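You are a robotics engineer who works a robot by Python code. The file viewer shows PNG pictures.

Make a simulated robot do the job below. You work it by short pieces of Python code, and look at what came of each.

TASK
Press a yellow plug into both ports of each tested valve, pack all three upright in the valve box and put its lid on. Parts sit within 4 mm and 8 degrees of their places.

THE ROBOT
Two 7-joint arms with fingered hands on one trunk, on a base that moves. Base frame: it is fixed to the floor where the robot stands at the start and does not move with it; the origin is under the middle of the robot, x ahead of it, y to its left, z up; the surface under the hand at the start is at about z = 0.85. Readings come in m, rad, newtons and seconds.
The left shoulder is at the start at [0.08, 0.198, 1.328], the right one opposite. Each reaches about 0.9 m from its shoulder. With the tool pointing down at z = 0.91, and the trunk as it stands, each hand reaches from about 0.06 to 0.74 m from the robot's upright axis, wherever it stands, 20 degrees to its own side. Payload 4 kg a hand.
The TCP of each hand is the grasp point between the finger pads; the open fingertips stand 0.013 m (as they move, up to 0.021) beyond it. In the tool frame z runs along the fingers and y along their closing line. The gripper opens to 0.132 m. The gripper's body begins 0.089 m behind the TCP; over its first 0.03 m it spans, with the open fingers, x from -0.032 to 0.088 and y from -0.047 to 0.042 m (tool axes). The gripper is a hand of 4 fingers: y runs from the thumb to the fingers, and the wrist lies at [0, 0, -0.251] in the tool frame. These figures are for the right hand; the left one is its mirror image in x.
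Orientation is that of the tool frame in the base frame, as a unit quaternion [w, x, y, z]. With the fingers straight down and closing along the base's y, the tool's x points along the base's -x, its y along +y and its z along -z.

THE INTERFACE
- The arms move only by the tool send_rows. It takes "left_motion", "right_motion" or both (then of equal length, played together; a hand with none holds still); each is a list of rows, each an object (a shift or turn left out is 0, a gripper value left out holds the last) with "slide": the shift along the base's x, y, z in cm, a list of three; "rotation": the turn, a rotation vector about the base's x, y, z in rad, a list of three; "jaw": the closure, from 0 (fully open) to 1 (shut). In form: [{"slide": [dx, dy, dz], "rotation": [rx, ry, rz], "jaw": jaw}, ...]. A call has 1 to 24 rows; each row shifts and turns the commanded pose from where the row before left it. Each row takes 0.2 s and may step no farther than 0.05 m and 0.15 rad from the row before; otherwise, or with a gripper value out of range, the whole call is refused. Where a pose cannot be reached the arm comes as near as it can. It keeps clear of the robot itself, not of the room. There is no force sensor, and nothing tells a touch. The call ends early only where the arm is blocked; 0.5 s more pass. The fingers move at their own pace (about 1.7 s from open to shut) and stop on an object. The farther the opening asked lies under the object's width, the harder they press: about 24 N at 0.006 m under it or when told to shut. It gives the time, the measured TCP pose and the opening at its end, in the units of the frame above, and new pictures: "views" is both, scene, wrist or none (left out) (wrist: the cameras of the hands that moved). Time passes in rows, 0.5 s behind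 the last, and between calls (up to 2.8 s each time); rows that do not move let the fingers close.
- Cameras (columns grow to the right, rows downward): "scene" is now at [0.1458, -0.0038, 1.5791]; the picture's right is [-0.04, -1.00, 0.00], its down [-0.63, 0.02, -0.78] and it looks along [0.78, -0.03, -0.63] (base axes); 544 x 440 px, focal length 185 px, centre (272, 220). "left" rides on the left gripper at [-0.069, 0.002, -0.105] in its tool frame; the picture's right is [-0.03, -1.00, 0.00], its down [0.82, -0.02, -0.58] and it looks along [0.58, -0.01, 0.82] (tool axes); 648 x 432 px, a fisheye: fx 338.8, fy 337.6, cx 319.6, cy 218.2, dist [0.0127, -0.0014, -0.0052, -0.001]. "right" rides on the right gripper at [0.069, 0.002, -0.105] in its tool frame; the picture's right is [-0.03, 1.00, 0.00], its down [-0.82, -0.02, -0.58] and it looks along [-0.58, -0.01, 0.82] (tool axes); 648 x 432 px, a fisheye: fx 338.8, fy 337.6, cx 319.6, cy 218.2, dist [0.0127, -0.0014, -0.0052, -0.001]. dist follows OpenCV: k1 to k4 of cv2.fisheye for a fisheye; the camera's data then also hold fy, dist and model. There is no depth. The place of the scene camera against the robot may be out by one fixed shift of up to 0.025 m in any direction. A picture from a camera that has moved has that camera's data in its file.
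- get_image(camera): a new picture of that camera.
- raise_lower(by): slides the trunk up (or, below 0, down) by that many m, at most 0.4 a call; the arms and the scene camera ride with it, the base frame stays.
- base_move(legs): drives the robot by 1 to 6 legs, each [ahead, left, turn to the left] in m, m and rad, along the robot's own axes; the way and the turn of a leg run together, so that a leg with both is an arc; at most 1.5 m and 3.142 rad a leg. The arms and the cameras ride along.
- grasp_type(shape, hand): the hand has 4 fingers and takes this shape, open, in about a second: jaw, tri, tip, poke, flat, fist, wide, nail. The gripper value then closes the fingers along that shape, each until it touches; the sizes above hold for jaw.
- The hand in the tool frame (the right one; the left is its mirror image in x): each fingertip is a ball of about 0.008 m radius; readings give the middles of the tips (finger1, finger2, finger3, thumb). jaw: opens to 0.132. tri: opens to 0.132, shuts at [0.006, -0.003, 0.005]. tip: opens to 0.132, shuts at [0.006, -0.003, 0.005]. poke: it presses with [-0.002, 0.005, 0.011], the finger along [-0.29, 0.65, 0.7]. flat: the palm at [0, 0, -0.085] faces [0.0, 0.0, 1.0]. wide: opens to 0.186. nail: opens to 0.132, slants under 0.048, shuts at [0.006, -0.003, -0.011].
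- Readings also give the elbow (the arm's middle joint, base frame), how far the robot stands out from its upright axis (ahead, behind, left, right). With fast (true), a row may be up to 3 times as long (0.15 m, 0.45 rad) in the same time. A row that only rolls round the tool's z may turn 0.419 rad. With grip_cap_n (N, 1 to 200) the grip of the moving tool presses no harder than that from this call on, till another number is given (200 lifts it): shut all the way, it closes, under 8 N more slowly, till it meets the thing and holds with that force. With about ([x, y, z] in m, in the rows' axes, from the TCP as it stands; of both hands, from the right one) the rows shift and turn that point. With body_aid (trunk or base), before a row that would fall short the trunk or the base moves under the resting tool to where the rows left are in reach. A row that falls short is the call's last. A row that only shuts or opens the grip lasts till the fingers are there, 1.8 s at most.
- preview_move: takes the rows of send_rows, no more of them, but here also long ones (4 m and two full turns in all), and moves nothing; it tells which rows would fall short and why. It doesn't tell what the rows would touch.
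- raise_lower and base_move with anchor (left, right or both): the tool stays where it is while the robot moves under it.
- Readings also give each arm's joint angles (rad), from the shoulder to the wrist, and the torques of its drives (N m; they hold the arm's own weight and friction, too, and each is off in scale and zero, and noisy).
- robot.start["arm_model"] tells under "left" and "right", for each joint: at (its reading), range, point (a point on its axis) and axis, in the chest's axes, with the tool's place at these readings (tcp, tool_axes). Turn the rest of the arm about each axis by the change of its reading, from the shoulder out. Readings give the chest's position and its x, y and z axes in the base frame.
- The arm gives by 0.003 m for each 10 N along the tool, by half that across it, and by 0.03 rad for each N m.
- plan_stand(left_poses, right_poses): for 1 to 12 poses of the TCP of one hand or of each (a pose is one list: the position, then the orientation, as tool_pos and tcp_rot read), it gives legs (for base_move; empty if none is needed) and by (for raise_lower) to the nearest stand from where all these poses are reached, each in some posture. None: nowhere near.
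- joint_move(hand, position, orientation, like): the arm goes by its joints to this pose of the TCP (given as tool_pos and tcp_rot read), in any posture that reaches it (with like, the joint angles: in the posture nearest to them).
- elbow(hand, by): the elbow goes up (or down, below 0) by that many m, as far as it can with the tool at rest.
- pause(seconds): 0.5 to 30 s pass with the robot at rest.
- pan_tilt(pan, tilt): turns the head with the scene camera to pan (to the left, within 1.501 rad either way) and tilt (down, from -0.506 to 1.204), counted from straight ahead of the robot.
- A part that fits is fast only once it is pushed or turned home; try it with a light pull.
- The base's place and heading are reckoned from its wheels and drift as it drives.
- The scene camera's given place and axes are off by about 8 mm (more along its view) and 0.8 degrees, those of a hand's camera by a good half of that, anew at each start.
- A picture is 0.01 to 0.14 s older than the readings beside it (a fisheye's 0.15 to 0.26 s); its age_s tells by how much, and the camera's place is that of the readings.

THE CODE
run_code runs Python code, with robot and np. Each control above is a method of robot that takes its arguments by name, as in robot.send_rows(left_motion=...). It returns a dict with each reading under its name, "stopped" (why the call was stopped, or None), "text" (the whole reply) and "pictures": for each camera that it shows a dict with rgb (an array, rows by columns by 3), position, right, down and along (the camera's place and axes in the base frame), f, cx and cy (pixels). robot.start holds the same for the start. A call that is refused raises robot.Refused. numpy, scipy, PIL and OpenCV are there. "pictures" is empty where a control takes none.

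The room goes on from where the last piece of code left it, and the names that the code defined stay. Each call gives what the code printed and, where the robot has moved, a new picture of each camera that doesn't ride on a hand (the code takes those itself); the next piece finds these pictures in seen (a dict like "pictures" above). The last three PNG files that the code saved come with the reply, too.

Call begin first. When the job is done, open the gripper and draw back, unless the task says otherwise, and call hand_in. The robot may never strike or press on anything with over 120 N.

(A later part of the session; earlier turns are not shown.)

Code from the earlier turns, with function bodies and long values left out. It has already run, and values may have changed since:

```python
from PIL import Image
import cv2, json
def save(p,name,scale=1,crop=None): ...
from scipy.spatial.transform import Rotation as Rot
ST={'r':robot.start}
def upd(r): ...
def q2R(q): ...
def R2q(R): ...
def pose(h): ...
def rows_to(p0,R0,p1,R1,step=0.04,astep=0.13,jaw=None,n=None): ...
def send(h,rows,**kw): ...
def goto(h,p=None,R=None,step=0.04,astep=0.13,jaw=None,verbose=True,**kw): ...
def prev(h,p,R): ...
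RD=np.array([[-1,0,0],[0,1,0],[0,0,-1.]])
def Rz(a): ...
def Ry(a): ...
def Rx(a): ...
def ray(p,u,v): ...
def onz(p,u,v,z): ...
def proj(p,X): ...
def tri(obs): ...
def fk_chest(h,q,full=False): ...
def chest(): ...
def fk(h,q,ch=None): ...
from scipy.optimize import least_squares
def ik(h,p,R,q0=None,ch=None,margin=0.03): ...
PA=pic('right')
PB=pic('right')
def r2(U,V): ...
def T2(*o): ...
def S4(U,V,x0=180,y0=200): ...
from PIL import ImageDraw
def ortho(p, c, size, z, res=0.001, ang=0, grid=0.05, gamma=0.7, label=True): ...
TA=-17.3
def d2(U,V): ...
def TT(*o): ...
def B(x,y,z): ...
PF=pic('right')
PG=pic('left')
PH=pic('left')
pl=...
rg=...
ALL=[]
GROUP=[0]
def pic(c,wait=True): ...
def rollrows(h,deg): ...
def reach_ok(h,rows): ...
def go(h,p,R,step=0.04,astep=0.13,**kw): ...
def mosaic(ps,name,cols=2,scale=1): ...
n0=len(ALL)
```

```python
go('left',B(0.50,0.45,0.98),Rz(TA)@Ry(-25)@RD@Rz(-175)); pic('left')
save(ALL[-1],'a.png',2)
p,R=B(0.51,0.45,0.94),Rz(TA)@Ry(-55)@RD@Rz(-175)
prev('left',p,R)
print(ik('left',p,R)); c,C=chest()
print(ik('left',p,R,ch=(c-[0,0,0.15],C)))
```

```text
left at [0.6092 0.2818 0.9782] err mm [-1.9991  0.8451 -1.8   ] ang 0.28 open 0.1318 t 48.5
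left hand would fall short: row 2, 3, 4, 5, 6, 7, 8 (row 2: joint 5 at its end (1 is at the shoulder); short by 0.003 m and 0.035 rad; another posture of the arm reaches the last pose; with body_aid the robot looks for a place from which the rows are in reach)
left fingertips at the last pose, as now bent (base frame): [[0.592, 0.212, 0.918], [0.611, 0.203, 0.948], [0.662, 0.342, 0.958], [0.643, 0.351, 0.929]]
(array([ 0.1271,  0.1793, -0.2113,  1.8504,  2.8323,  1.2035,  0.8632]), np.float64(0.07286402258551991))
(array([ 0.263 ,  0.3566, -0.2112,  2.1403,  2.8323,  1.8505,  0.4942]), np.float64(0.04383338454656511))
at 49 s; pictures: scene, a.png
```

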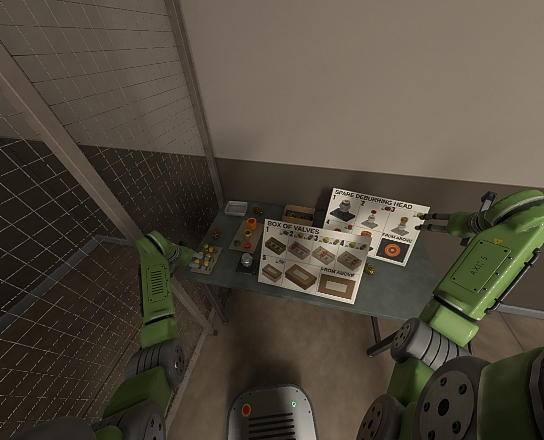

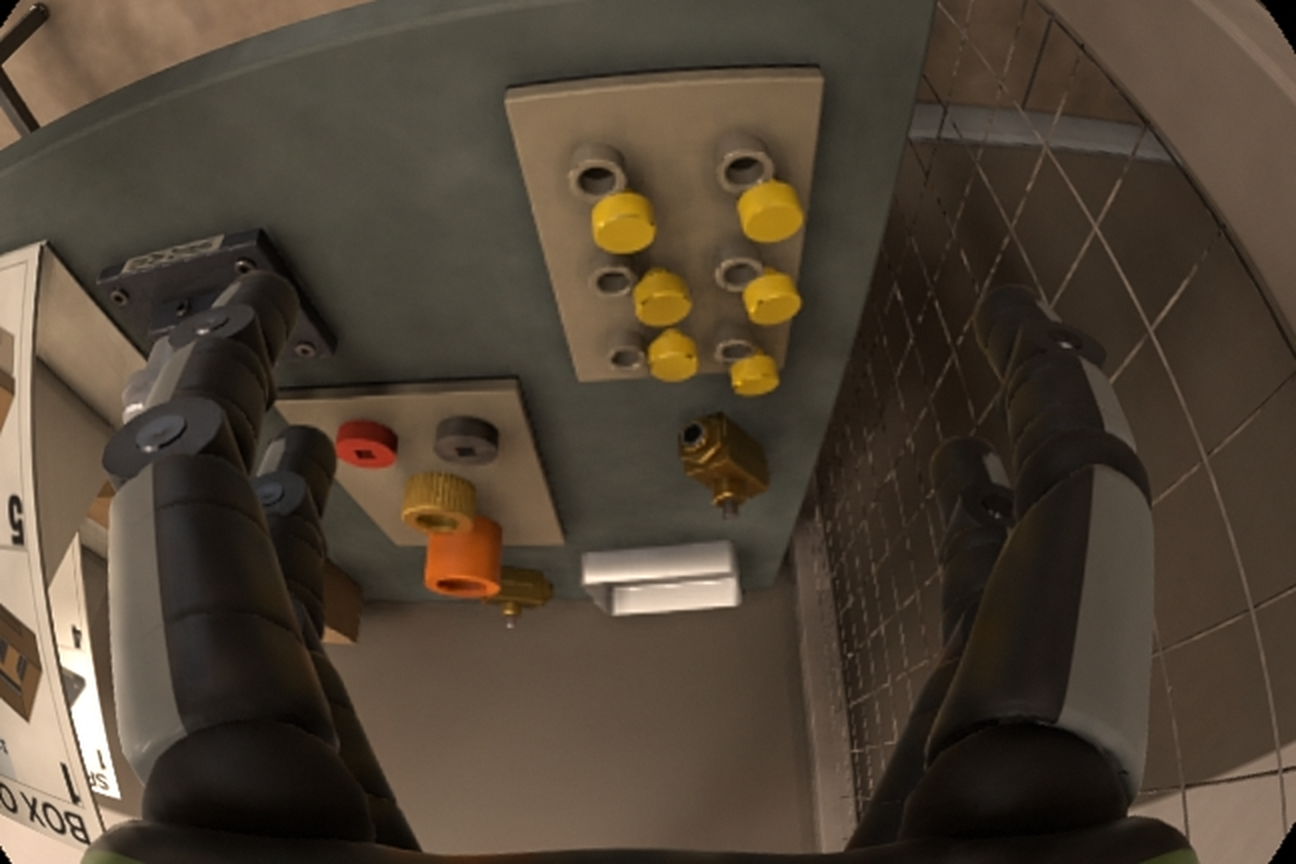

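```python
r=upd(robot.raise_lower(by=-0.05)); print(pose('left')[0])
go('left',B(0.50,0.45,0.925),Rz(TA)@Ry(-28)@RD@Rz(-175)); p=pic('left')
save(np.rot90(p['rgb'],2),'a.png',5,(210,170,430,380))
save(np.rot90(PA['rgb'],2),'b.png',5,(290,0,470,180))
```

```text
[0.6103 0.2806 0.9289]
left at [0.6125 0.2819 0.9243] err mm [ 1.3009  0.9451 -0.7   ] ang 0.23 open 0.1318 t 50.8
at 51 s; pictures: scene, a.png, b.png
```

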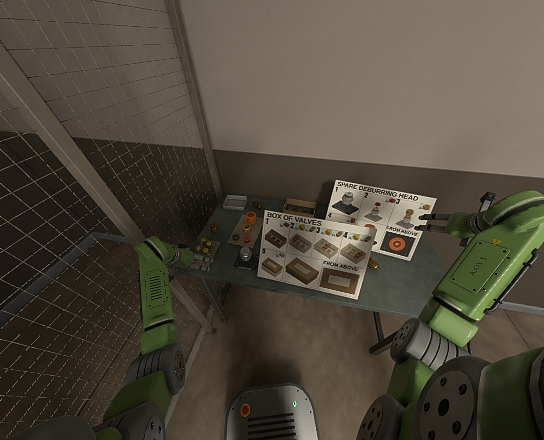

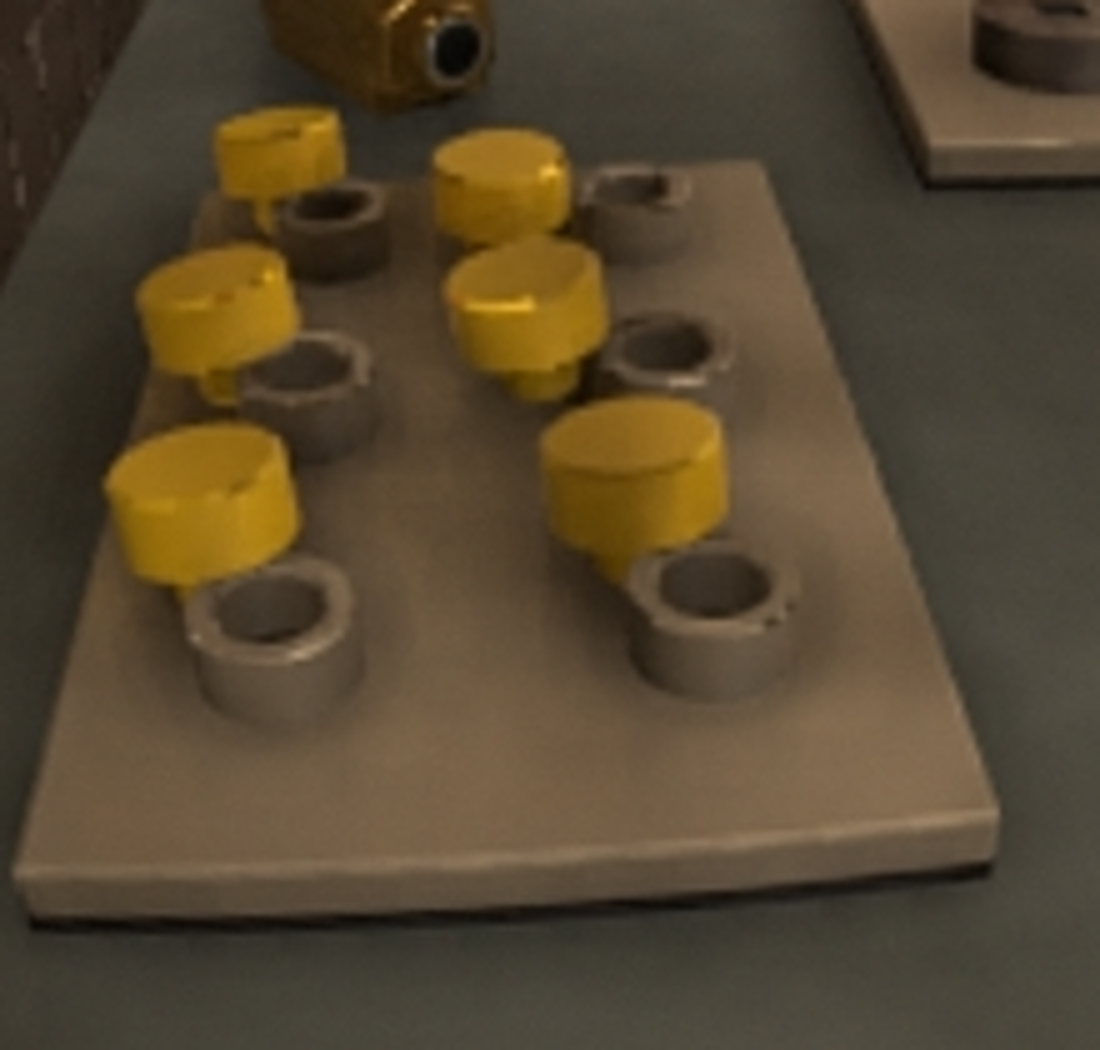

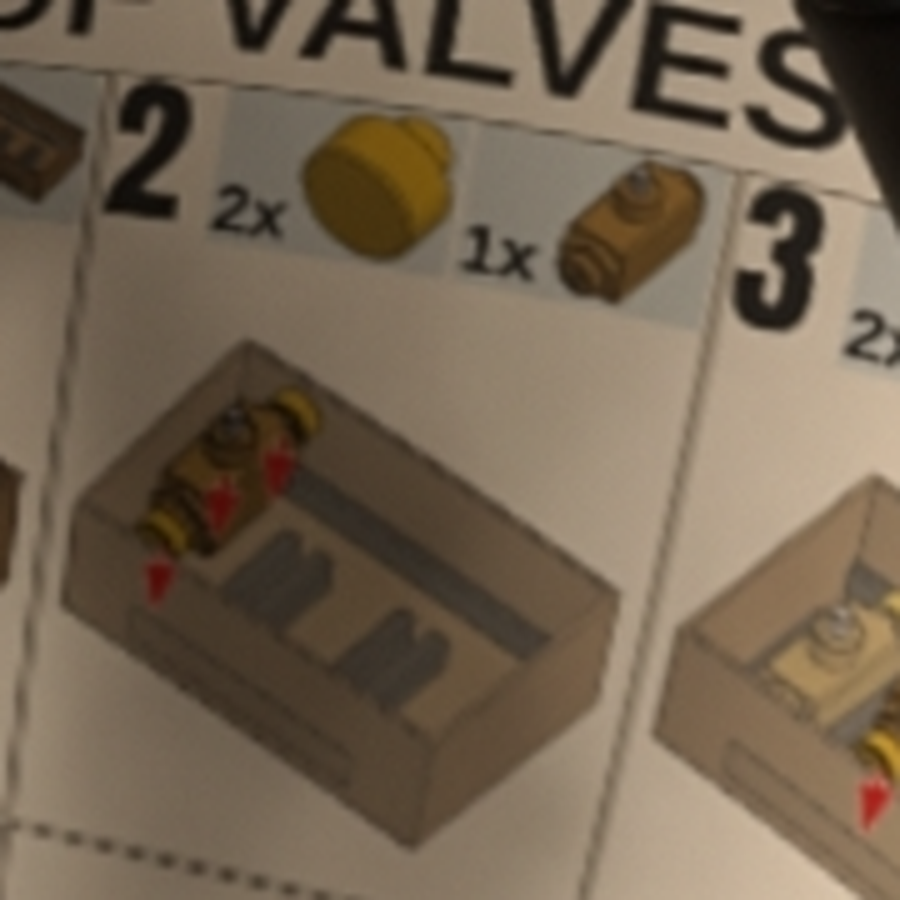

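```python
def camR(p): return np.stack([p['right'],p['down'],p['along']],1)
for p in ALL:
    if p['cam']=='left':
        r=p['r']; pf,Rf=fk('left',r['left_joint angles'],(np.array(r['chest position']),np.array(r['chest axes']).T))
        print(p['id'],(p['tR'].T@(p['position']-p['tp'])*1000).round(1),(Rot.from_matrix(p['tR'].T@camR(p)@(ALL[0]['tR'].T@camR(ALL[0])).T).as_rotvec()*1000).round(1),'fk',((pf-p['tp'])*1000).round(1),(Rot.from_matrix(Rf@p['tR'].T).as_rotvec()*1000).round(1),r['chest position'])
import inspect
print([m for m in dir(robot) if not m.startswith('_')])
p=ALL[-1]; print(p['rgb'][100:104,330:345].reshape(-1,3)[:15])
```

```text
0 [ -69.2    0.9 -104.3] [ 0.  0. -0.] fk [-1.3  0.4  2.1] [ 1.5 -2.2 -2.2] [0.0029, -0.0003, 1.403]
2 [ -69.6    1.2 -104.5] [ 1.9  2.1 -0.7] fk [-1.5 -0.6 -1.8] [0.4 0.7 0.1] [0.0041, -0.0015, 1.4009]
3 [ -70.7    1.3 -104.6] [-0.   1.6 -1.2] fk [-1.7  0.2  0.4] [ 1.7 -2.1 -1.2] [0.0044, -0.001, 1.4071]
4 [ -70.6    2.1 -105.8] [0.7 2.1 1.8] fk [-0.2  1.2  2.2] [ 0.1 -0.8 -3.1] [0.0039, -0.0004, 1.408]
5 [ -68.7    2.1 -104.1] [-2.7  1.1 -2.7] fk [-0.3  0.3  1.2] [-0.4 -0.3  1.6] [0.0039, -0.0004, 1.408]
6 [ -69.2    0.9 -101.6] [ 0.5 -3.6  2.1] fk [-0.4  0.7  0.8] [ 2.8 -1.1 -1.4] [0.0038, -0.0009, 1.4144]
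7 [ -68.4    2.5 -105. ] [ 2.4 -0.1 -3.6] fk [-0.2 -1.   1.7] [ 2.3 -2.1  1.5] [0.0025, -0.0013, 1.4207]
8 [ -70.3    2.1 -106.3] [-0.  -1.1 -3.9] fk [-0.7  0.5  2.6] [ 0.3 -1.3  1.5] [0.0036, -0.0005, 1.3727]
['Refused', 'start']
[[120  97  71]
 [119  96  70]
 [118  96  70]
 [118  96  70]
 [120  98  71]
 [120  98  71]
 [120  97  71]
 [121  97  71]
 [120  97  71]
 [121  98  72]
 [121  98  72]
 [121  98  72]
 [123 100  74]
 [122  99  73]
 [122  99  73]]
at 51 s; pictures: none, as the robot has not moved
```

```python
from scipy.ndimage import map_coordinates, gaussian_filter
from scipy.spatial import ConvexHull
def withpose(p,pos,Rc):
    q=dict(p); q['position']=pos;q['right']=Rc[:,0];q['down']=Rc[:,1];q['along']=Rc[:,2]; return q
def orth(R):
    U,_,Vt=np.linalg.svd(R); return U@Vt
def perturb(p,d):
    Rc=orth(camR(p)); return withpose(p,p['position']+Rc@d[:3],Rc@Rot.from_rotvec(d[3:6]).as_matrix())
def basis(a):
    a=a/np.linalg.norm(a); e=np.cross(a,[0.3,0.9,0.1]); e/=np.linalg.norm(e); return e,np.cross(a,e),a
def cylpts(c,a,r,h,ang,t):  # c top centre, axis a (points out of the top); t 0=top,1=bottom
    e1,e2,a=basis(np.array(a,float))
    return c+r*(np.cos(ang)[:,None]*e1+np.sin(ang)[:,None]*e2)-h*t[:,None]*a
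def sil_samples(p,c,a,r,h,n=48):
    ang=np.tile(np.arange(n)*2*np.pi/n,2);t=np.repeat([0.,1.],n)
    uv=proj(p,cylpts(c,a,r,h,ang,t)); hv=ConvexHull(uv).vertices
    A=[];T=[];N=[]
    for k in range(len(hv)):
        i,j,l=hv[k-1],hv[k],hv[(k+1)%len(hv)]
        if t[i]==t[j]==t[l]:
            d=uv[l]-uv[i]; A.append(ang[j]);T.append(t[j]);N.append(np.array([d[1],-d[0]])/np.linalg.norm(d))
        if t[j]!=t[l]:
            d=uv[l]-uv[j]; am=np.angle(np.exp(1j*ang[j])+np.exp(1j*ang[l]))
            for s in (0.25,0.5,0.75): A.append(am);T.append(s);N.append(np.array([d[1],-d[0]])/np.linalg.norm(d))
    return np.array(A),np.array(T),np.array(N)
def ymap(p):
    if 'Y' not in p:
        a=p['rgb'].astype(float); p['Y']=(a[...,0]+a[...,1])/2-1.6*a[...,2]
    return p['Y']
def edge_search(M,uv,N,rng=4,minstep=50):
    s=np.arange(-rng-2.5,rng+2.51,0.25)
    P=uv[:,None,:]+s[None,:,None]*N[:,None,:]
    V=map_coordinates(M,[P[...,1],P[...,0]],order=1,mode='nearest')
    g=(V[:,:-8]-V[:,8:]); sc=s[4:-4]
    out=np.full(len(uv),np.nan)
    for i in range(len(uv)):
        if not(4<uv[i,0]<M.shape[1]-5 and 4<uv[i,1]<M.shape[0]-5): continue
        gg=g[i,6:-6]; k=np.argmax(gg)+6
        kk=k+4; hi=V[i,kk-10:kk-6].mean(); lo=V[i,kk+7:kk+11].mean()
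        if hi-lo<minstep or k in (6,len(sc)-7): continue
        mid=(hi+lo)/2; seg=V[i,kk-6:kk+7]; idx=np.where((seg[:-1]>=mid)&(seg[1:]<mid))[0]
        if len(idx)!=1: continue
        j=idx[0]; out[i]=s[kk-6+j]+0.25*(seg[j]-mid)/(seg[j]-seg[j+1])
    return out
for p_,nm in ((PG,'PG'),(PH,'PH')):
    p_['cam']='left';p_['id']=nm
LP=[PG]+[p for p in ALL if p['cam']=='left']
for p in LP: ymap(p)
plug0=np.array([TT((PG,*a),(PH,*b))[0] for a,b in pl])@Rz(TA).T; plug0[:,2]=0.874
# first: blob centres
def blobs(p):
    m=(ymap(p)>75)&(p['rgb'][...,1]>0.62*p['rgb'][...,0])
    n,l,st,ce=cv2.connectedComponentsWithStats(m.astype(np.uint8)); return [(ce[i],st[i,4]) for i in range(1,n) if st[i,4]>120]
for p in LP:
    bl=blobs(p); uv=proj(p,plug0-[0,0,0.004]); o=[]
    for x in uv:
        d=[b[0]-x for b in bl]; k=np.argmin([np.linalg.norm(z) for z in d]); o.append(d[k].round(0))
    print(p['id'],np.array(o).ravel())
```

```text
PG [-1. -1. -1. -1. -1. -0. -1. -0. -1.  0. -1.  0.]
0 [ 0. -1.  1. -1.  0.  1.  1.  0. -0.  1.  0.  1.]
2 [-1. -1. -0. -1. -0.  1. -0.  1. -1.  1. -1.  2.]
3 [-1. -1. -1. -1. -1.  1. -1.  0. -1.  0. -1.  1.]
4 [ 2. 52. -5.  1. -6.  4. -6.  2. -6.  3. -6.  3.]
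5 [ -6.  -3.  -7.  -1.  -9.   2.  -9.  -2.  54.  33. -10.  -2.]
6 [-2. -6. -3. -7. -4. -8. -4. -7. -3. -8. -4. -8.]
7 [-3. -3. -4. -4. -4. -5. -5. -4. -4. -6. -6. -6.]
8 [ -2.  -2.  -4.  -4.  -3.  -4.  -4.  -6.  -3.  -5. -11.  -5.]
at 51 s; pictures: none, as the robot has not moved
```

```python
def unpack(x,n):
    return x[:6],x[6:24].reshape(6,3),x[24],x[25],x[26:26+6*n].reshape(n,6)
n=len(LP)
x=np.r_[np.zeros(6),plug0.ravel(),0.0095,0.009,np.zeros(6*n)]
# stage 1 blobs
obs=[]
for j,p in enumerate(LP):
    bl=blobs(p); uv=proj(p,plug0-[0,0,0.004])
    for i,u in enumerate(uv):
        d=[np.linalg.norm(b[0]-u) for b in bl]; k=np.argmin(d)
        if d[k]<12 and 15<bl[k][0][1]<415: obs.append((j,i,bl[k][0]))
def f1(x):
    d,P,r,h,dp=unpack(x,n); ps=[perturb(p,d+dp[j]) for j,p in enumerate(LP)]
    return np.r_[np.concatenate([proj(ps[j],P[i]-[0,0,0.0045])[0]-u for j,i,u in obs])/0.7,d[:3]/0.005,d[3:]/0.008,(dp[:,:3]/0.0007).ravel(),(dp[:,3:]/0.002).ravel(),(r-.0095)/.001,(h-.009)/.001]
s=least_squares(f1,x,loss='soft_l1',x_scale=0.001); x=s.x; print(x[:6]*1000)
for it in range(4):
    d,P,r,h,dp=unpack(x,n); obs=[]
    for j,p in enumerate(LP):
        pp=perturb(p,d+dp[j])
        for i in range(6):
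            A,T,N=sil_samples(pp,P[i],[0,0,1],r,h); uv=proj(pp,cylpts(P[i],[0,0,1],r,h,A,T)); e=edge_search(ymap(p),uv,N,rng=4 if it<2 else 2.5)
            ok=~np.isnan(e)
            if ok.sum()>8: obs.append((j,i,A[ok],T[ok],N[ok],uv[ok]+N[ok]*e[ok,None]))
    def f2(x):
        d,P,r,h,dp=unpack(x,n); ps=[perturb(p,d+dp[j]) for j,p in enumerate(LP)]
        res=np.concatenate([((proj(ps[j],cylpts(P[i],[0,0,1],r,h,A,T))-U)*N).sum(1) for j,i,A,T,N,U in obs])
        res=np.sign(res)*np.sqrt(0.25*np.log1p(res**2/0.25))
        return np.r_[res/0.5,d[:3]/0.005,d[3:]/0.008,(dp[:,:3]/0.0007).ravel(),(dp[:,3:]/0.002).ravel()]
    s=least_squares(f2,x,x_scale=0.001,max_nfev=15); x=s.x
    d,P,r,h,dp=unpack(x,n); print(it,d*1000,r,h,np.std(s.fun[:-6-6*n])*.5)
print(P@Rz(TA)); print(dp*1000)
print(np.sqrt(np.diag(np.linalg.inv(s.jac.T@s.jac)))[:9]*1000)
def overlay(p,curves,crop,scale,gamma=0.8):
    im=Image.fromarray((255*(p['rgb']/255.)**gamma).astype(np.uint8)).crop(crop); im=im.resize((int(im.width*scale),int(im.height*scale)),Image.BICUBIC); dr=ImageDraw.Draw(im)
    for X,col in curves:
        uv=(proj(p,X)+0.5-np.array(crop[:2]))*scale
        if len(uv)==1: dr.ellipse([uv[0,0]-2,uv[0,1]-2,uv[0,0]+2,uv[0,1]+2],fill=col)
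        else: dr.line([tuple(u) for u in uv],fill=col)
    return np.array(im)
def circ(c,a,r,n=40):
    ang=np.linspace(0,2*np.pi,n); return cylpts(np.array(c),a,r,0,ang,ang*0)
cv=[(circ(P[i]-[0,0,z],[0,0,1],r),'red') for i in range(6) for z in (0,h)]
save(np.rot90(overlay(perturb(LP[-1],d+dp[-1]),cv,(218,52,438,262),5),2),'a.png')
```

```text
[ 1.4417  2.5271 -0.7534 -3.7257 -0.6218  2.5262]
0 [ 2.3586  2.6982  2.4332  2.2689 -5.9904 12.0282] 0.01033063944781269 0.007860114389153832 0.3716553470464923
1 [ 2.2827  2.7878  2.5432  2.7138 -5.522  11.2528] 0.010335604382553501 0.00781687703363729 0.3690575500670586
2 [ 2.2674  2.7334  2.5294  2.5543 -5.3655 10.8495] 0.010335232473444544 0.007793693036458793 0.36163516395840023
3 [ 2.3347  2.7317  2.513   2.5991 -5.6887 11.2838] 0.010337913367644088 0.007790386142565204 0.3615639734563055
[[0.6489 0.4967 0.8742]
 [0.6327 0.4601 0.8739]
 [0.5959 0.4998 0.8748]
 [0.593  0.457  0.8745]
 [0.5501 0.4957 0.8749]
 [0.5516 0.4458 0.8749]]
[[ 0.5389  0.7962 -0.9828 -1.0554  1.4062  0.0905]
 [-0.2098 -0.2981  0.4247  0.6367 -1.4888  0.2645]
 [-0.3288 -0.0645  0.551   0.4205 -0.7536 -0.545 ]
 [ 0.1662  0.984  -0.3517 -1.3184 -1.0404 -0.439 ]
 [ 0.1589 -0.6154  0.3505  1.126   1.1898  0.4268]
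 [ 0.3459 -0.7903 -0.4914  1.4012  1.4725  0.9489]
 [-0.695   0.7623 -0.9503 -3.4023  0.7315 -2.0685]
 [ 0.2981 -0.1981  1.2917  1.1785 -0.9624  1.459 ]
 [-0.2343 -0.5307  0.2069  1.1731 -0.9077  0.5677]]
[0.651  0.9577 1.9091 1.7453 2.8739 3.9406 0.9081 0.5839 1.4991]
at 51 s; pictures: a.png
```

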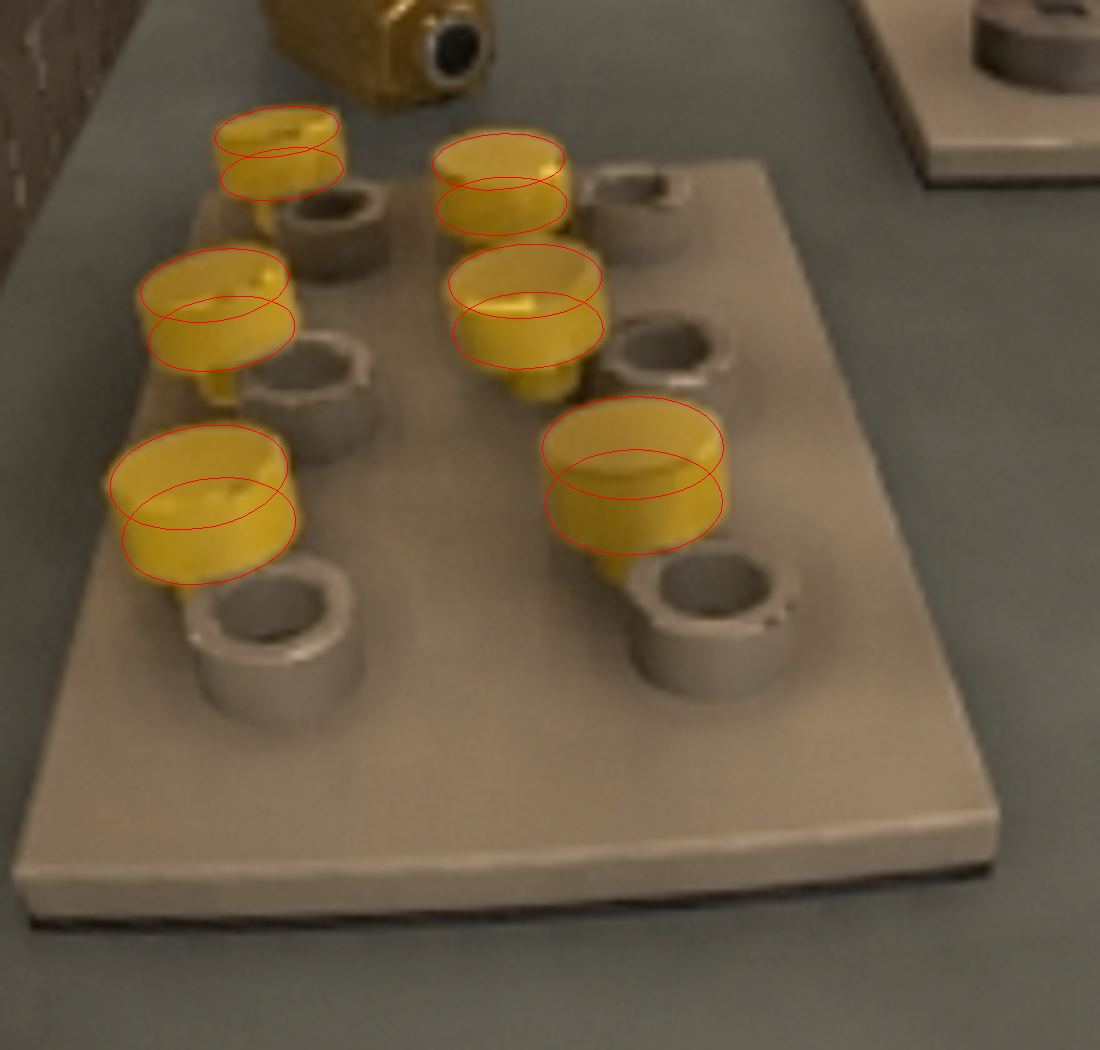

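```python
DL=d.copy(); PLUG=P.copy()
NOM={'left':(np.array([-0.069,0.002,-0.105]),None),'right':(np.array([0.069,0.002,-0.105]),None)}
lp=[p for p in ALL if p['cam']=='left']
NOM['left']=(np.mean([p['tR'].T@(p['position']-p['tp']) for p in lp],0),orth(np.mean([p['tR'].T@camR(p) for p in lp],0)))
print(NOM['left'])
NOM['left']=(np.array([-0.069,0.002,-0.105]),NOM['left'][1])
Ml=np.diag([-1.,1,1]); Rl=NOM['left'][1]
NOM['right']=(np.array([0.069,0.002,-0.105]),orth(ALL[1]['tR'].T@camR(ALL[1])))
CAL={'left':DL,'right':np.zeros(6)}
def toolcam(p,d=None):
    c=p['cam']; return perturb(withpose(p,*NOM[c]),CAL[c] if d is None else d)
def ballc(p,c,r):
    a=np.array(c)-p['position']; L=np.linalg.norm(a); a=a/L
    return circ(np.array(c)-a*r*r/L,a,r*np.sqrt(1-r*r/L/L))
p=ALL[2]
tips=p['r']['left_fingertips']
outs=[]
for dd in (np.zeros(6),DL):
    tc=toolcam(p,dd); cv=[(ballc(tc,t,0.008),'red') for t in tips]
    outs.append(np.hstack([overlay(tc,cv,(70,120,190,280),5,0.5),overlay(tc,cv,(450,120,570,280),5,0.5)]))
save(outs[0],'a.png');save(outs[1],'b.png')
```

```text
(array([-0.0696,  0.0016, -0.1045]), array([[-0.0255,  0.8161,  0.5774],
       [-0.9997, -0.0209, -0.0145],
       [ 0.0003, -0.5775,  0.8164]]))
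at 51 s; pictures: a.png, b.png
```

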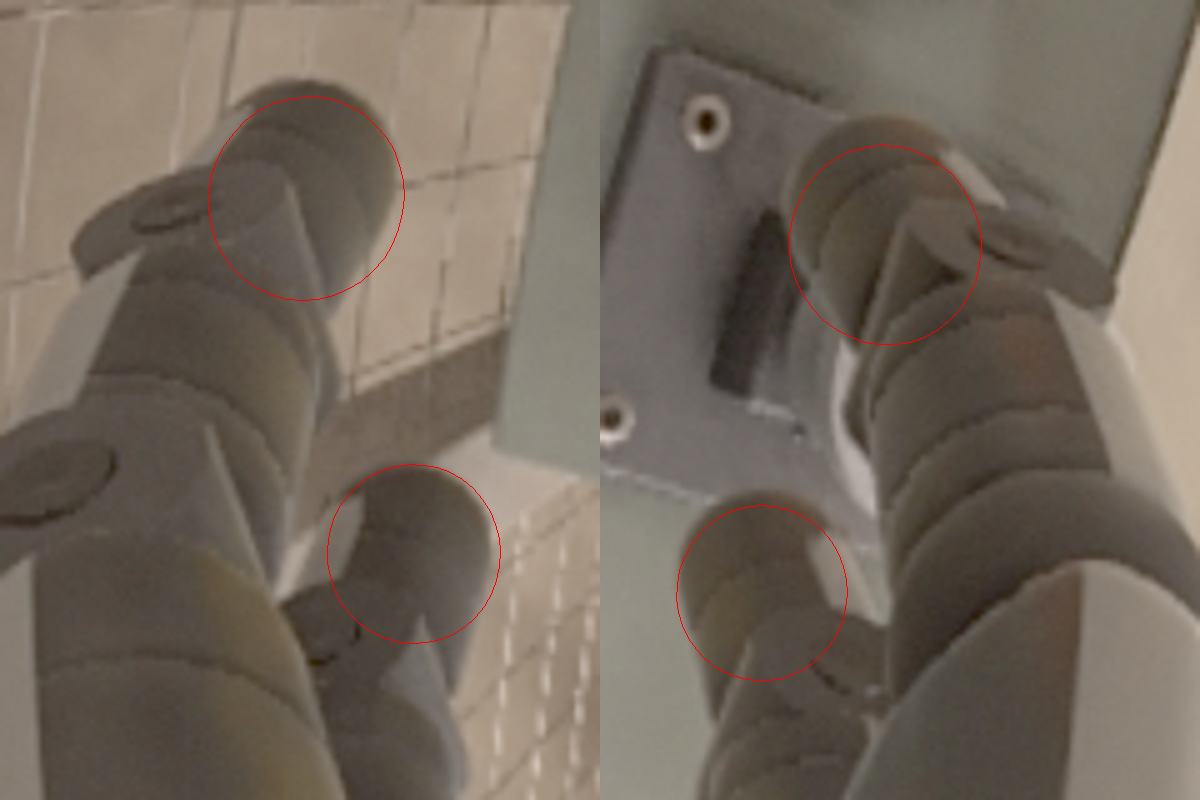

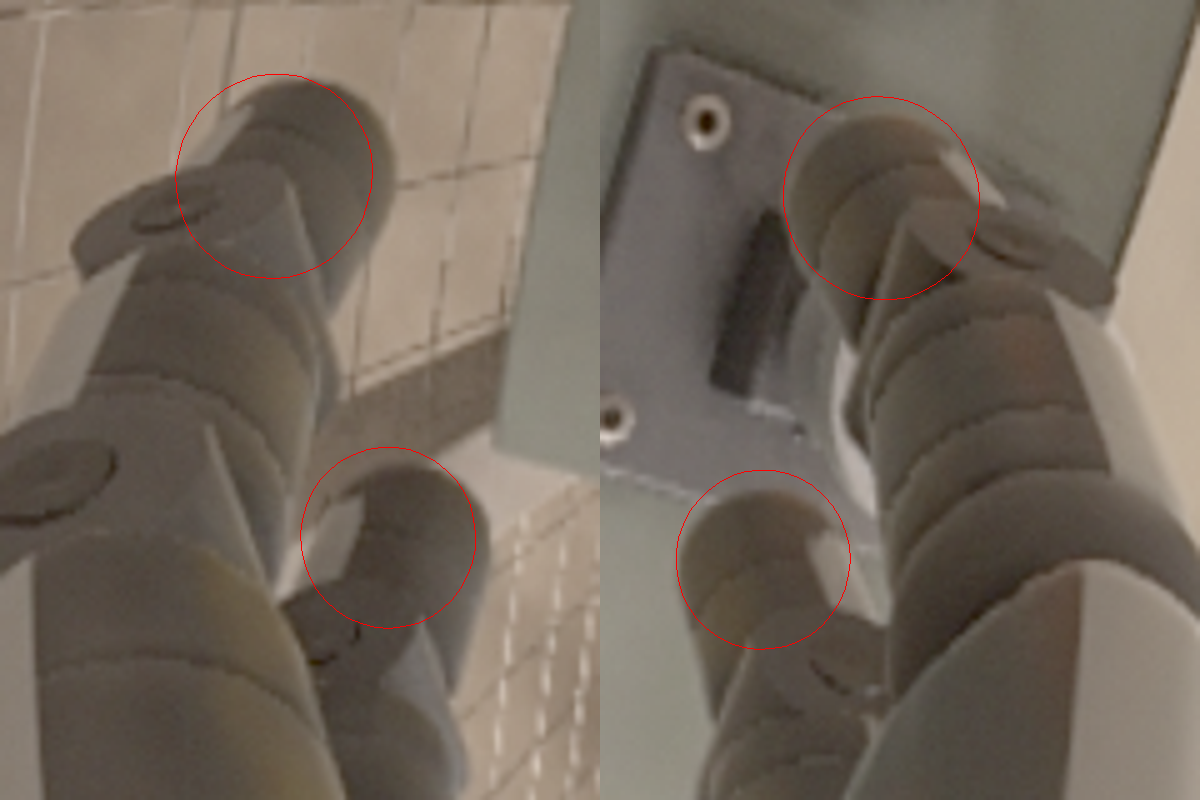

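```python
upd(robot.raise_lower(by=0.05))
go('left',B(0.50,0.42,1.02),Rz(TA)@Ry(-10)@RD@Rz(-175))
def jaw(h,v,**kw):
    r=upd(robot.send_rows(**{h+'_motion':[{'jaw':float(v)}]},**kw)); print(h,'jaw',v,'open',r[h+'_opening'],r[h+'_fingertips']); return r
n0=len(ALL)
for sh in ['jaw','tri','tip']:
    r=upd(robot.grasp_type(shape=sh,hand='left')); print(sh,r['left_opening'],r['left_fingertips'])
    for v in (0.7,0.84,1.0):
        jaw('left',v)
        if v>0.75: pic('left')
mosaic(ALL[n0:],'a.png')
```

```text
left at [0.6029 0.2515 1.0189] err mm [ 0.6222 -0.8121 -1.1   ] ang 0.28 open 0.1318 t 53.6
jaw 0.1318 [[-0.0182, 0.0744, 0.0041], [0.0174, 0.0743, 0.0051], [0.0186, -0.0739, 0.0058], [-0.0175, -0.0738, 0.0049]]
left jaw 0.7 open 0.0369 [[-0.0182, 0.0232, 0.0052], [0.0183, 0.0237, 0.0052], [0.0179, -0.0231, 0.0056], [-0.0176, -0.0259, 0.0041]]
left jaw 0.84 open 0.0172 [[-0.0181, 0.0072, 0.0012], [0.0187, 0.0085, 0.001], [0.0179, -0.0082, 0.0016], [-0.0184, -0.011, 0.002]]
left jaw 1.0 open 0.0003 [[-0.0173, 0.0074, 0.0051], [0.017, 0.0045, 0.0048], [0.0177, -0.0053, 0.0037], [-0.0183, -0.0038, 0.0045]]
tri 0.1208 [[-0.0181, 0.065, 0.0082], [0.0178, 0.0674, 0.0073], [0.0182, -0.0682, 0.0071], [-0.0181, -0.0712, 0.0067]]
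left jaw 0.7 open 0.0376 [[-0.0174, 0.0248, 0.0047], [0.0172, 0.0254, 0.0046], [0.0174, -0.0256, 0.0048], [-0.0178, -0.0265, 0.0048]]
left jaw 0.84 open 0.0211 [[-0.0173, 0.0172, 0.0034], [0.0184, 0.0176, 0.0049], [0.0181, -0.017, 0.0059], [-0.0181, -0.0173, 0.0048]]
left jaw 1.0 open 0.0001 [[-0.0185, 0.0059, 0.0045], [0.0182, 0.0053, 0.0044], [0.0178, -0.005, 0.0046], [-0.0173, -0.0041, 0.0048]]
tip 0.123 [[-0.019, 0.069, 0.0073], [0.0185, 0.0706, 0.0062], [0.0187, -0.0708, 0.0074], [-0.018, -0.0709, 0.0075]]
left jaw 0.7 open 0.0384 [[-0.0176, 0.027, 0.0047], [0.0178, 0.0268, 0.0049], [0.0178, -0.0276, 0.0047], [-0.0179, -0.0279, 0.0049]]
left jaw 0.84 open 0.0211 [[-0.0174, 0.0182, 0.0049], [0.0185, 0.0186, 0.0049], [0.0178, -0.0181, 0.005], [-0.0182, -0.0178, 0.005]]
left jaw 1.0 open 0.0001 [[-0.0177, 0.0078, 0.0058], [0.0179, 0.0064, 0.0058], [0.0179, -0.0067, 0.0065], [-0.0182, -0.0055, 0.0059]]
at 75 s; pictures: scene, a.png
```

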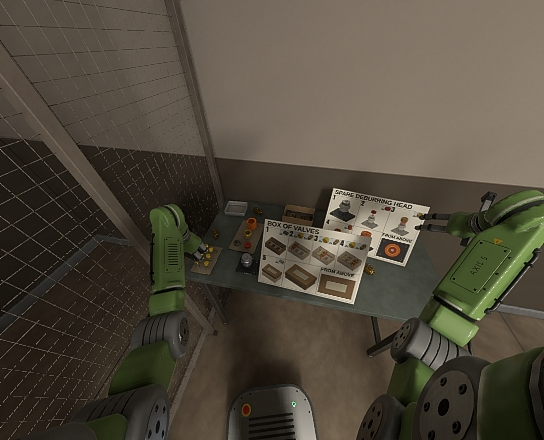

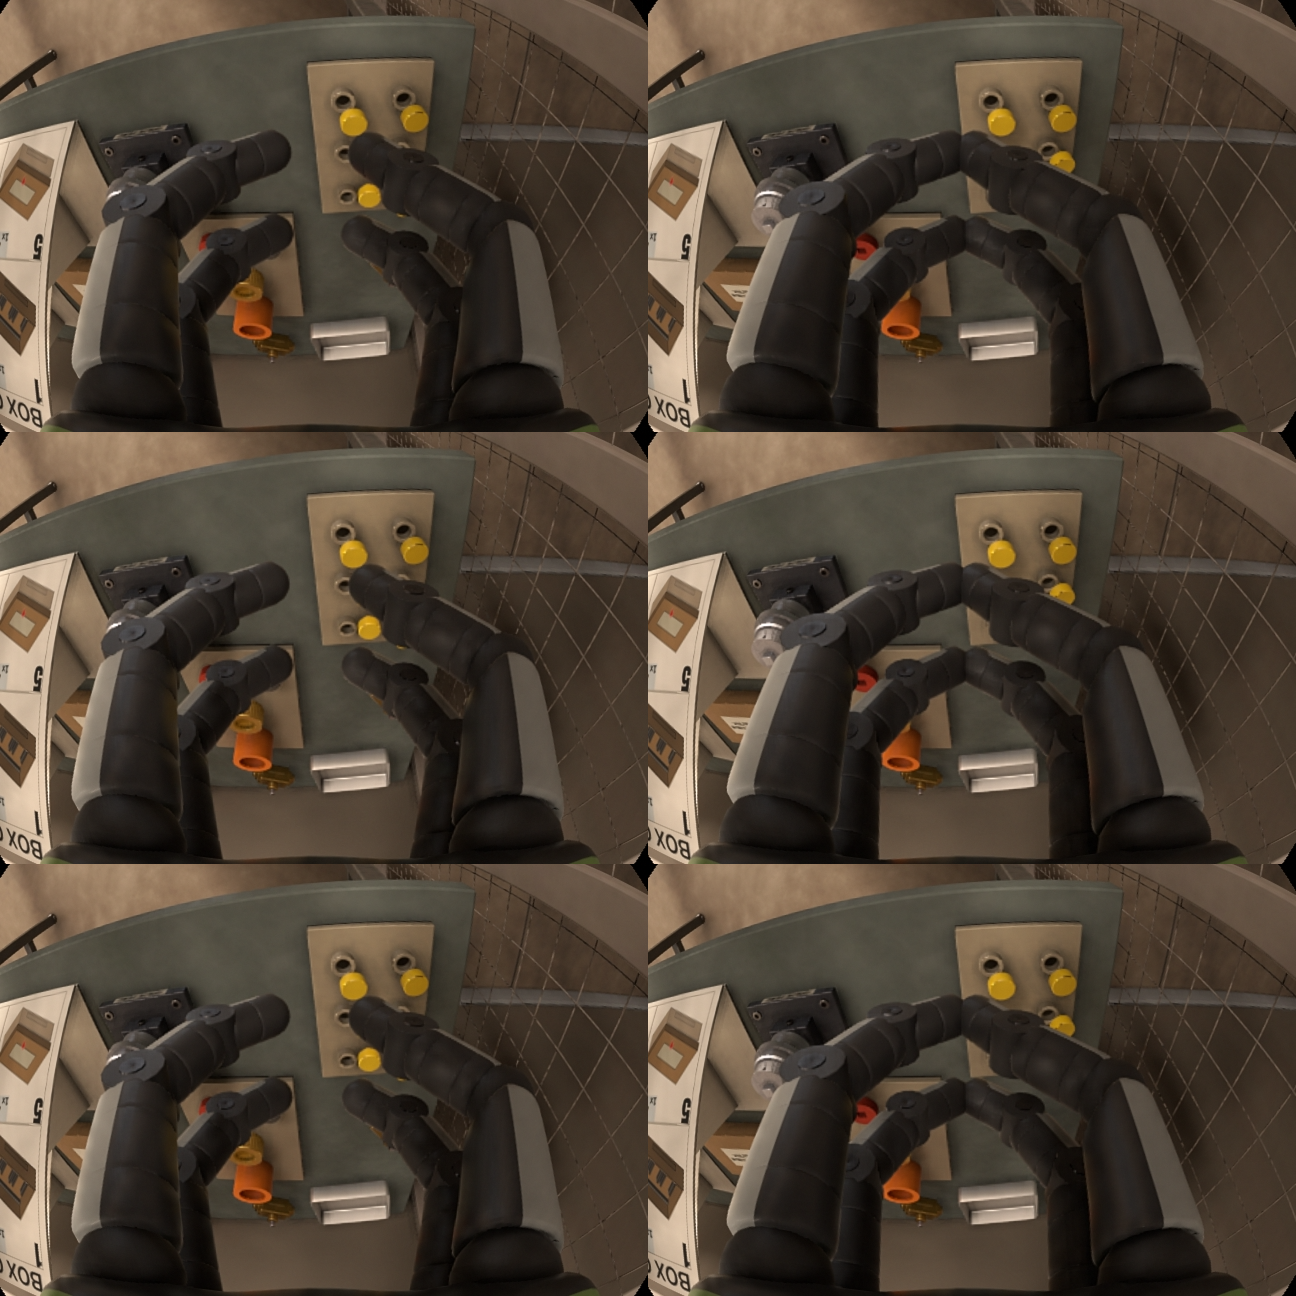

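```python
def planeview(p,o,ex,ey,size,res,gamma=0.6,grid=0.01):
    # o: centre, ex: image right, ey: image down; size=(w,h)
    W=int(size[0]/res);H=int(size[1]/res)
    a=(np.arange(W)+.5)*res-size[0]/2;b=(np.arange(H)+.5)*res-size[1]/2
    A,Bb=np.meshgrid(a,b); P=np.array(o)+A.reshape(-1,1)*np.array(ex)+Bb.reshape(-1,1)*np.array(ey)
    uv=proj(p,P).astype(np.float32)
    im=cv2.remap(p['rgb'],uv[:,0].reshape(H,W),uv[:,1].reshape(H,W),cv2.INTER_CUBIC)
    I=Image.fromarray((255*(im/255.)**gamma).astype(np.uint8));d=ImageDraw.Draw(I,'RGBA')
    if grid:
        for k in range(-int(size[0]/2/grid),int(size[0]/2/grid)+1):
            u=(k*grid+size[0]/2)/res; d.line([(u,0),(u,H)],fill=(0,255,255,130 if k==0 else 45)); d.text((u+1,1),'%d'%round(k*grid*1000),fill=(0,255,255,255))
        for k in range(-int(size[1]/2/grid),int(size[1]/2/grid)+1):
            u=(k*grid+size[1]/2)/res; d.line([(0,u),(W,u)],fill=(0,255,255,130 if k==0 else 45)); d.text((1,u+1),'%d'%round(k*grid*1000),fill=(0,255,255,255))
    return np.array(I)
def profile(p):
    sx=-1 if p['cam']=='left' else 1
    return planeview(toolcam(p),[sx*0.018,0,-0.03],[0,1,0],[0,0,1],(0.18,0.12),0.0003)
views=[profile(ALL[n0])]
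for sh,vs in [('flat',(0,0.5,0.8)),('nail',(0.75,)),('wide',(0.82,))]:
    r=upd(robot.grasp_type(shape=sh,hand='left')); print(sh,r['left_opening'],r['left_fingertips'])
    for v in vs:
        jaw('left',v); p=pic('left'); print(p['r']['left_opening'],p['r']['left_fingertips']); views.append(profile(p))
mosaic(views,'a.png')
```

```text
flat 0.0001 [[-0.018, 0.0306, 0.0168], [0.0186, 0.011, 0.0146], [0.0179, -0.0111, 0.0142], [-0.0185, 0.0221, 0.0039]]
left jaw 0 open 0.0001 [[-0.0177, 0.0325, 0.0161], [0.0176, 0.0091, 0.0142], [0.0188, -0.0092, 0.0146], [-0.0178, 0.0242, 0.0021]]
0.0001 [[-0.0177, 0.0325, 0.0161], [0.0176, 0.0091, 0.0142], [0.0188, -0.0092, 0.0146], [-0.0178, 0.0242, 0.0021]]
left jaw 0.5 open 0.0001 [[-0.0177, 0.0325, 0.0161], [0.0176, 0.0091, 0.0142], [0.0188, -0.0092, 0.0146], [-0.0178, 0.0242, 0.0021]]
0.0001 [[-0.0177, 0.0325, 0.0161], [0.0176, 0.0091, 0.0142], [0.0188, -0.0092, 0.0146], [-0.0178, 0.0242, 0.0021]]
left jaw 0.8 open 0.0001 [[-0.0177, 0.0325, 0.0161], [0.0176, 0.0091, 0.0142], [0.0188, -0.0092, 0.0146], [-0.0178, 0.0242, 0.0021]]
0.0001 [[-0.0177, 0.0325, 0.0161], [0.0176, 0.0091, 0.0142], [0.0188, -0.0092, 0.0146], [-0.0178, 0.0242, 0.0021]]
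nail 0.131 [[-0.018, 0.0733, 0.0056], [0.018, 0.0711, 0.0052], [0.018, -0.0705, 0.0054], [-0.0181, -0.0718, 0.0058]]
left jaw 0.75 open 0.0329 [[-0.0183, 0.0238, -0.0112], [0.0186, 0.0252, -0.0107], [0.0181, -0.0241, -0.0102], [-0.0184, -0.0254, -0.0106]]
0.033 [[-0.0183, 0.0238, -0.0112], [0.0186, 0.0252, -0.0107], [0.0181, -0.0241, -0.0102], [-0.0181, -0.0245, -0.0116]]
wide 0.1837 [[-0.0177, 0.099, -0.0112], [0.0185, 0.1002, -0.0116], [0.018, -0.1013, -0.0115], [-0.0176, -0.1007, -0.0141]]
left jaw 0.82 open 0.0295 [[-0.0185, 0.0161, 0.0039], [0.0185, 0.0161, 0.0028], [0.0181, -0.0159, 0.0028], [-0.0184, -0.0229, 0.0041]]
0.0348 [[-0.0178, 0.0249, 0.005], [0.0177, 0.025, 0.005], [0.0178, -0.024, 0.005], [-0.0182, -0.0258, 0.0055]]
at 96 s; pictures: scene, a.png
```

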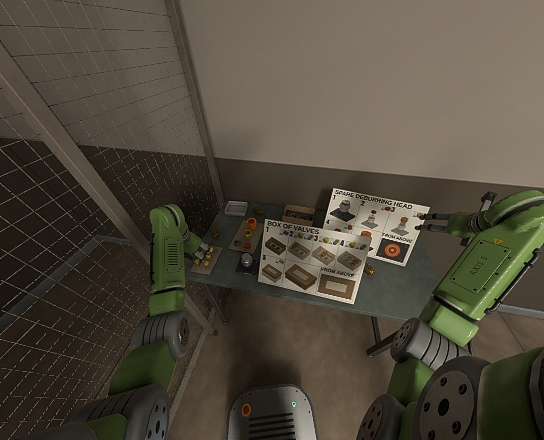

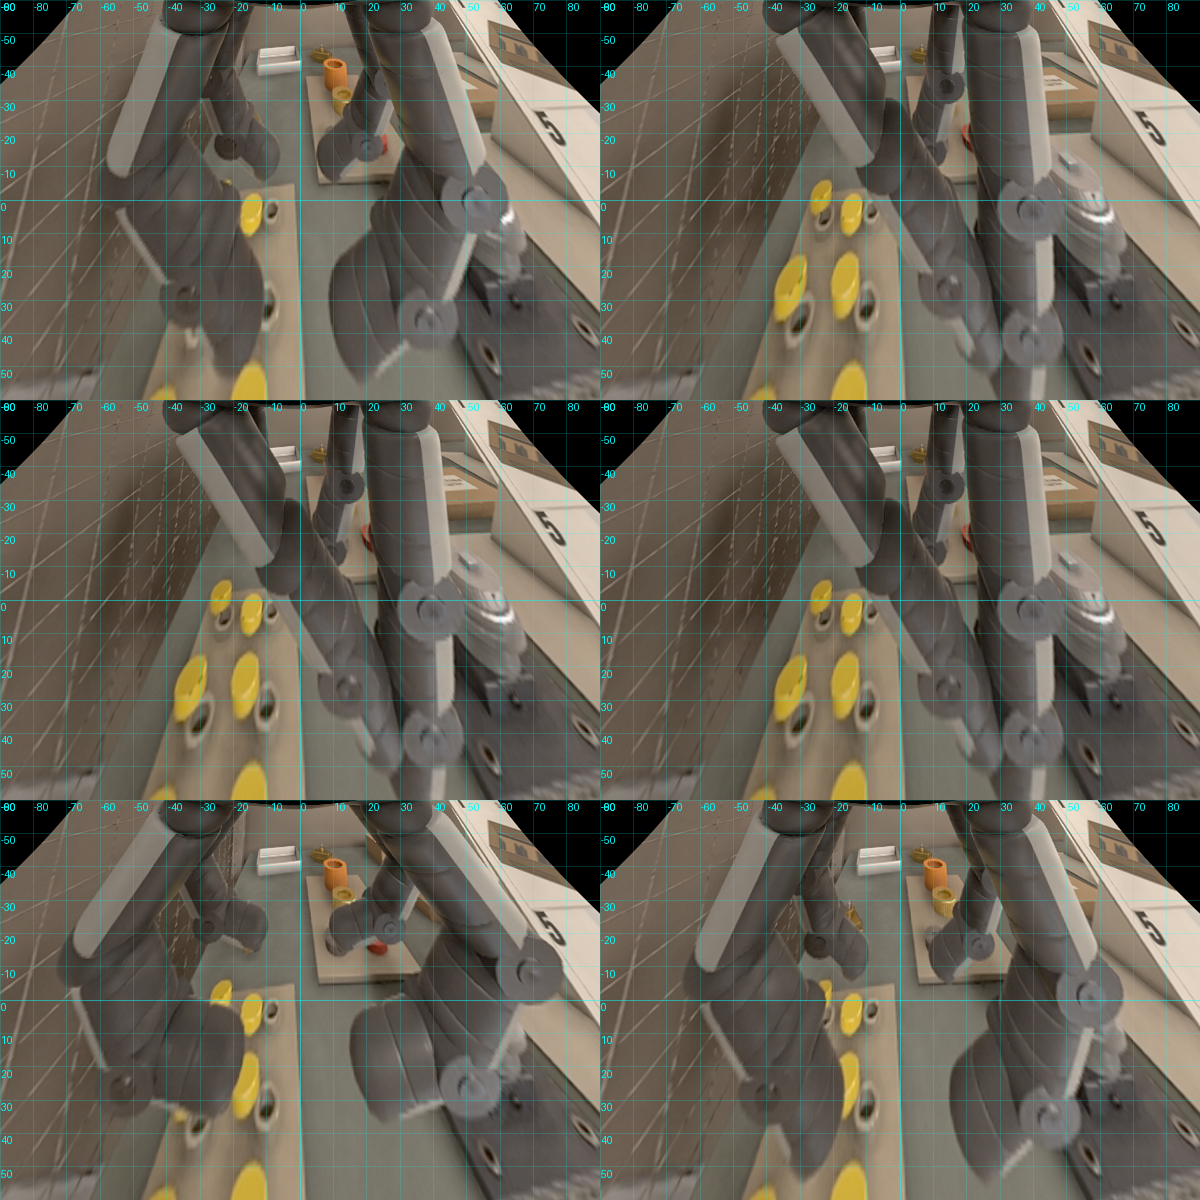

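```python
upd(robot.grasp_type(shape='jaw',hand='left'))
Tn=lambda X: Rz(-TA)@np.array(X)
print('left foot tip',Tn(onz(PA,*r2(392,665),0.02)),'right foot tip',Tn(onz(PA,*r2(1028,822),0.02)),'fence foot',Tn(onz(PA,*r2(343,700),0.0)))
print('right leg',Tn(onz(PA,*r2(1085,785),0.04)))
p=PG; print('base front',onz(p,*d2(790,660),0.3), onz(p,*d2(790,660),0.25),onz(p,*d2(650,720),0.25))
p=ALL[2]
a=Tn(onz(PF,*d2(422,413),0.866)); b=Tn(onz(PF,*d2(520,449),0.866)); print('valveR',a,b,np.degrees(np.arctan2(*(b-a)[[1,0]])))
print(Tn([0.8146,-0.3638,1.145]),Tn([0.6612,-0.0383,1.1343]),Tn([0.5314,-0.417,1.13]))
for nm,UV in dict(s2BR=(687,273),s1BR=(472,693),s1baseBR=(396,454),tblFR=(966,517)).items(): print(nm,Tn(onz(PF,*d2(*UV),0.853)))
upd(robot.pan_tilt(pan=0.6,tilt=0.3)); s3=pic('scene'); save(s3,'a.png',2)
upd(robot.pan_tilt(pan=-0.2,tilt=0.9)); s4=pic('scene'); save(s4,'b.png',2)
```

```text
left foot tip [0.5371 0.5267 0.02  ] right foot tip [ 0.535 -0.673  0.02 ] fence foot [0.4387 0.6017 0.    ]
right leg [ 0.612  -0.7798  0.04  ]
base front [0.2905 0.0295 0.3   ] [0.2675 0.017  0.25  ] [0.176  0.2287 0.25  ]
valveR [ 0.7188 -0.2766  0.866 ] [ 0.6659 -0.3386  0.866 ] -130.44933221449398
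[ 0.8859 -0.1051  1.145 ] [0.6427 0.1601 1.1343] [ 0.6314 -0.2401  1.13  ]
s2BR [ 0.7499 -0.5038  0.853 ]
s1BR [ 0.5038 -0.2311  0.853 ]
s1baseBR [ 0.6994 -0.2418  0.853 ]
tblFR [ 0.491 -0.643  0.853]
at 101 s; pictures: scene, a.png, b.png
```

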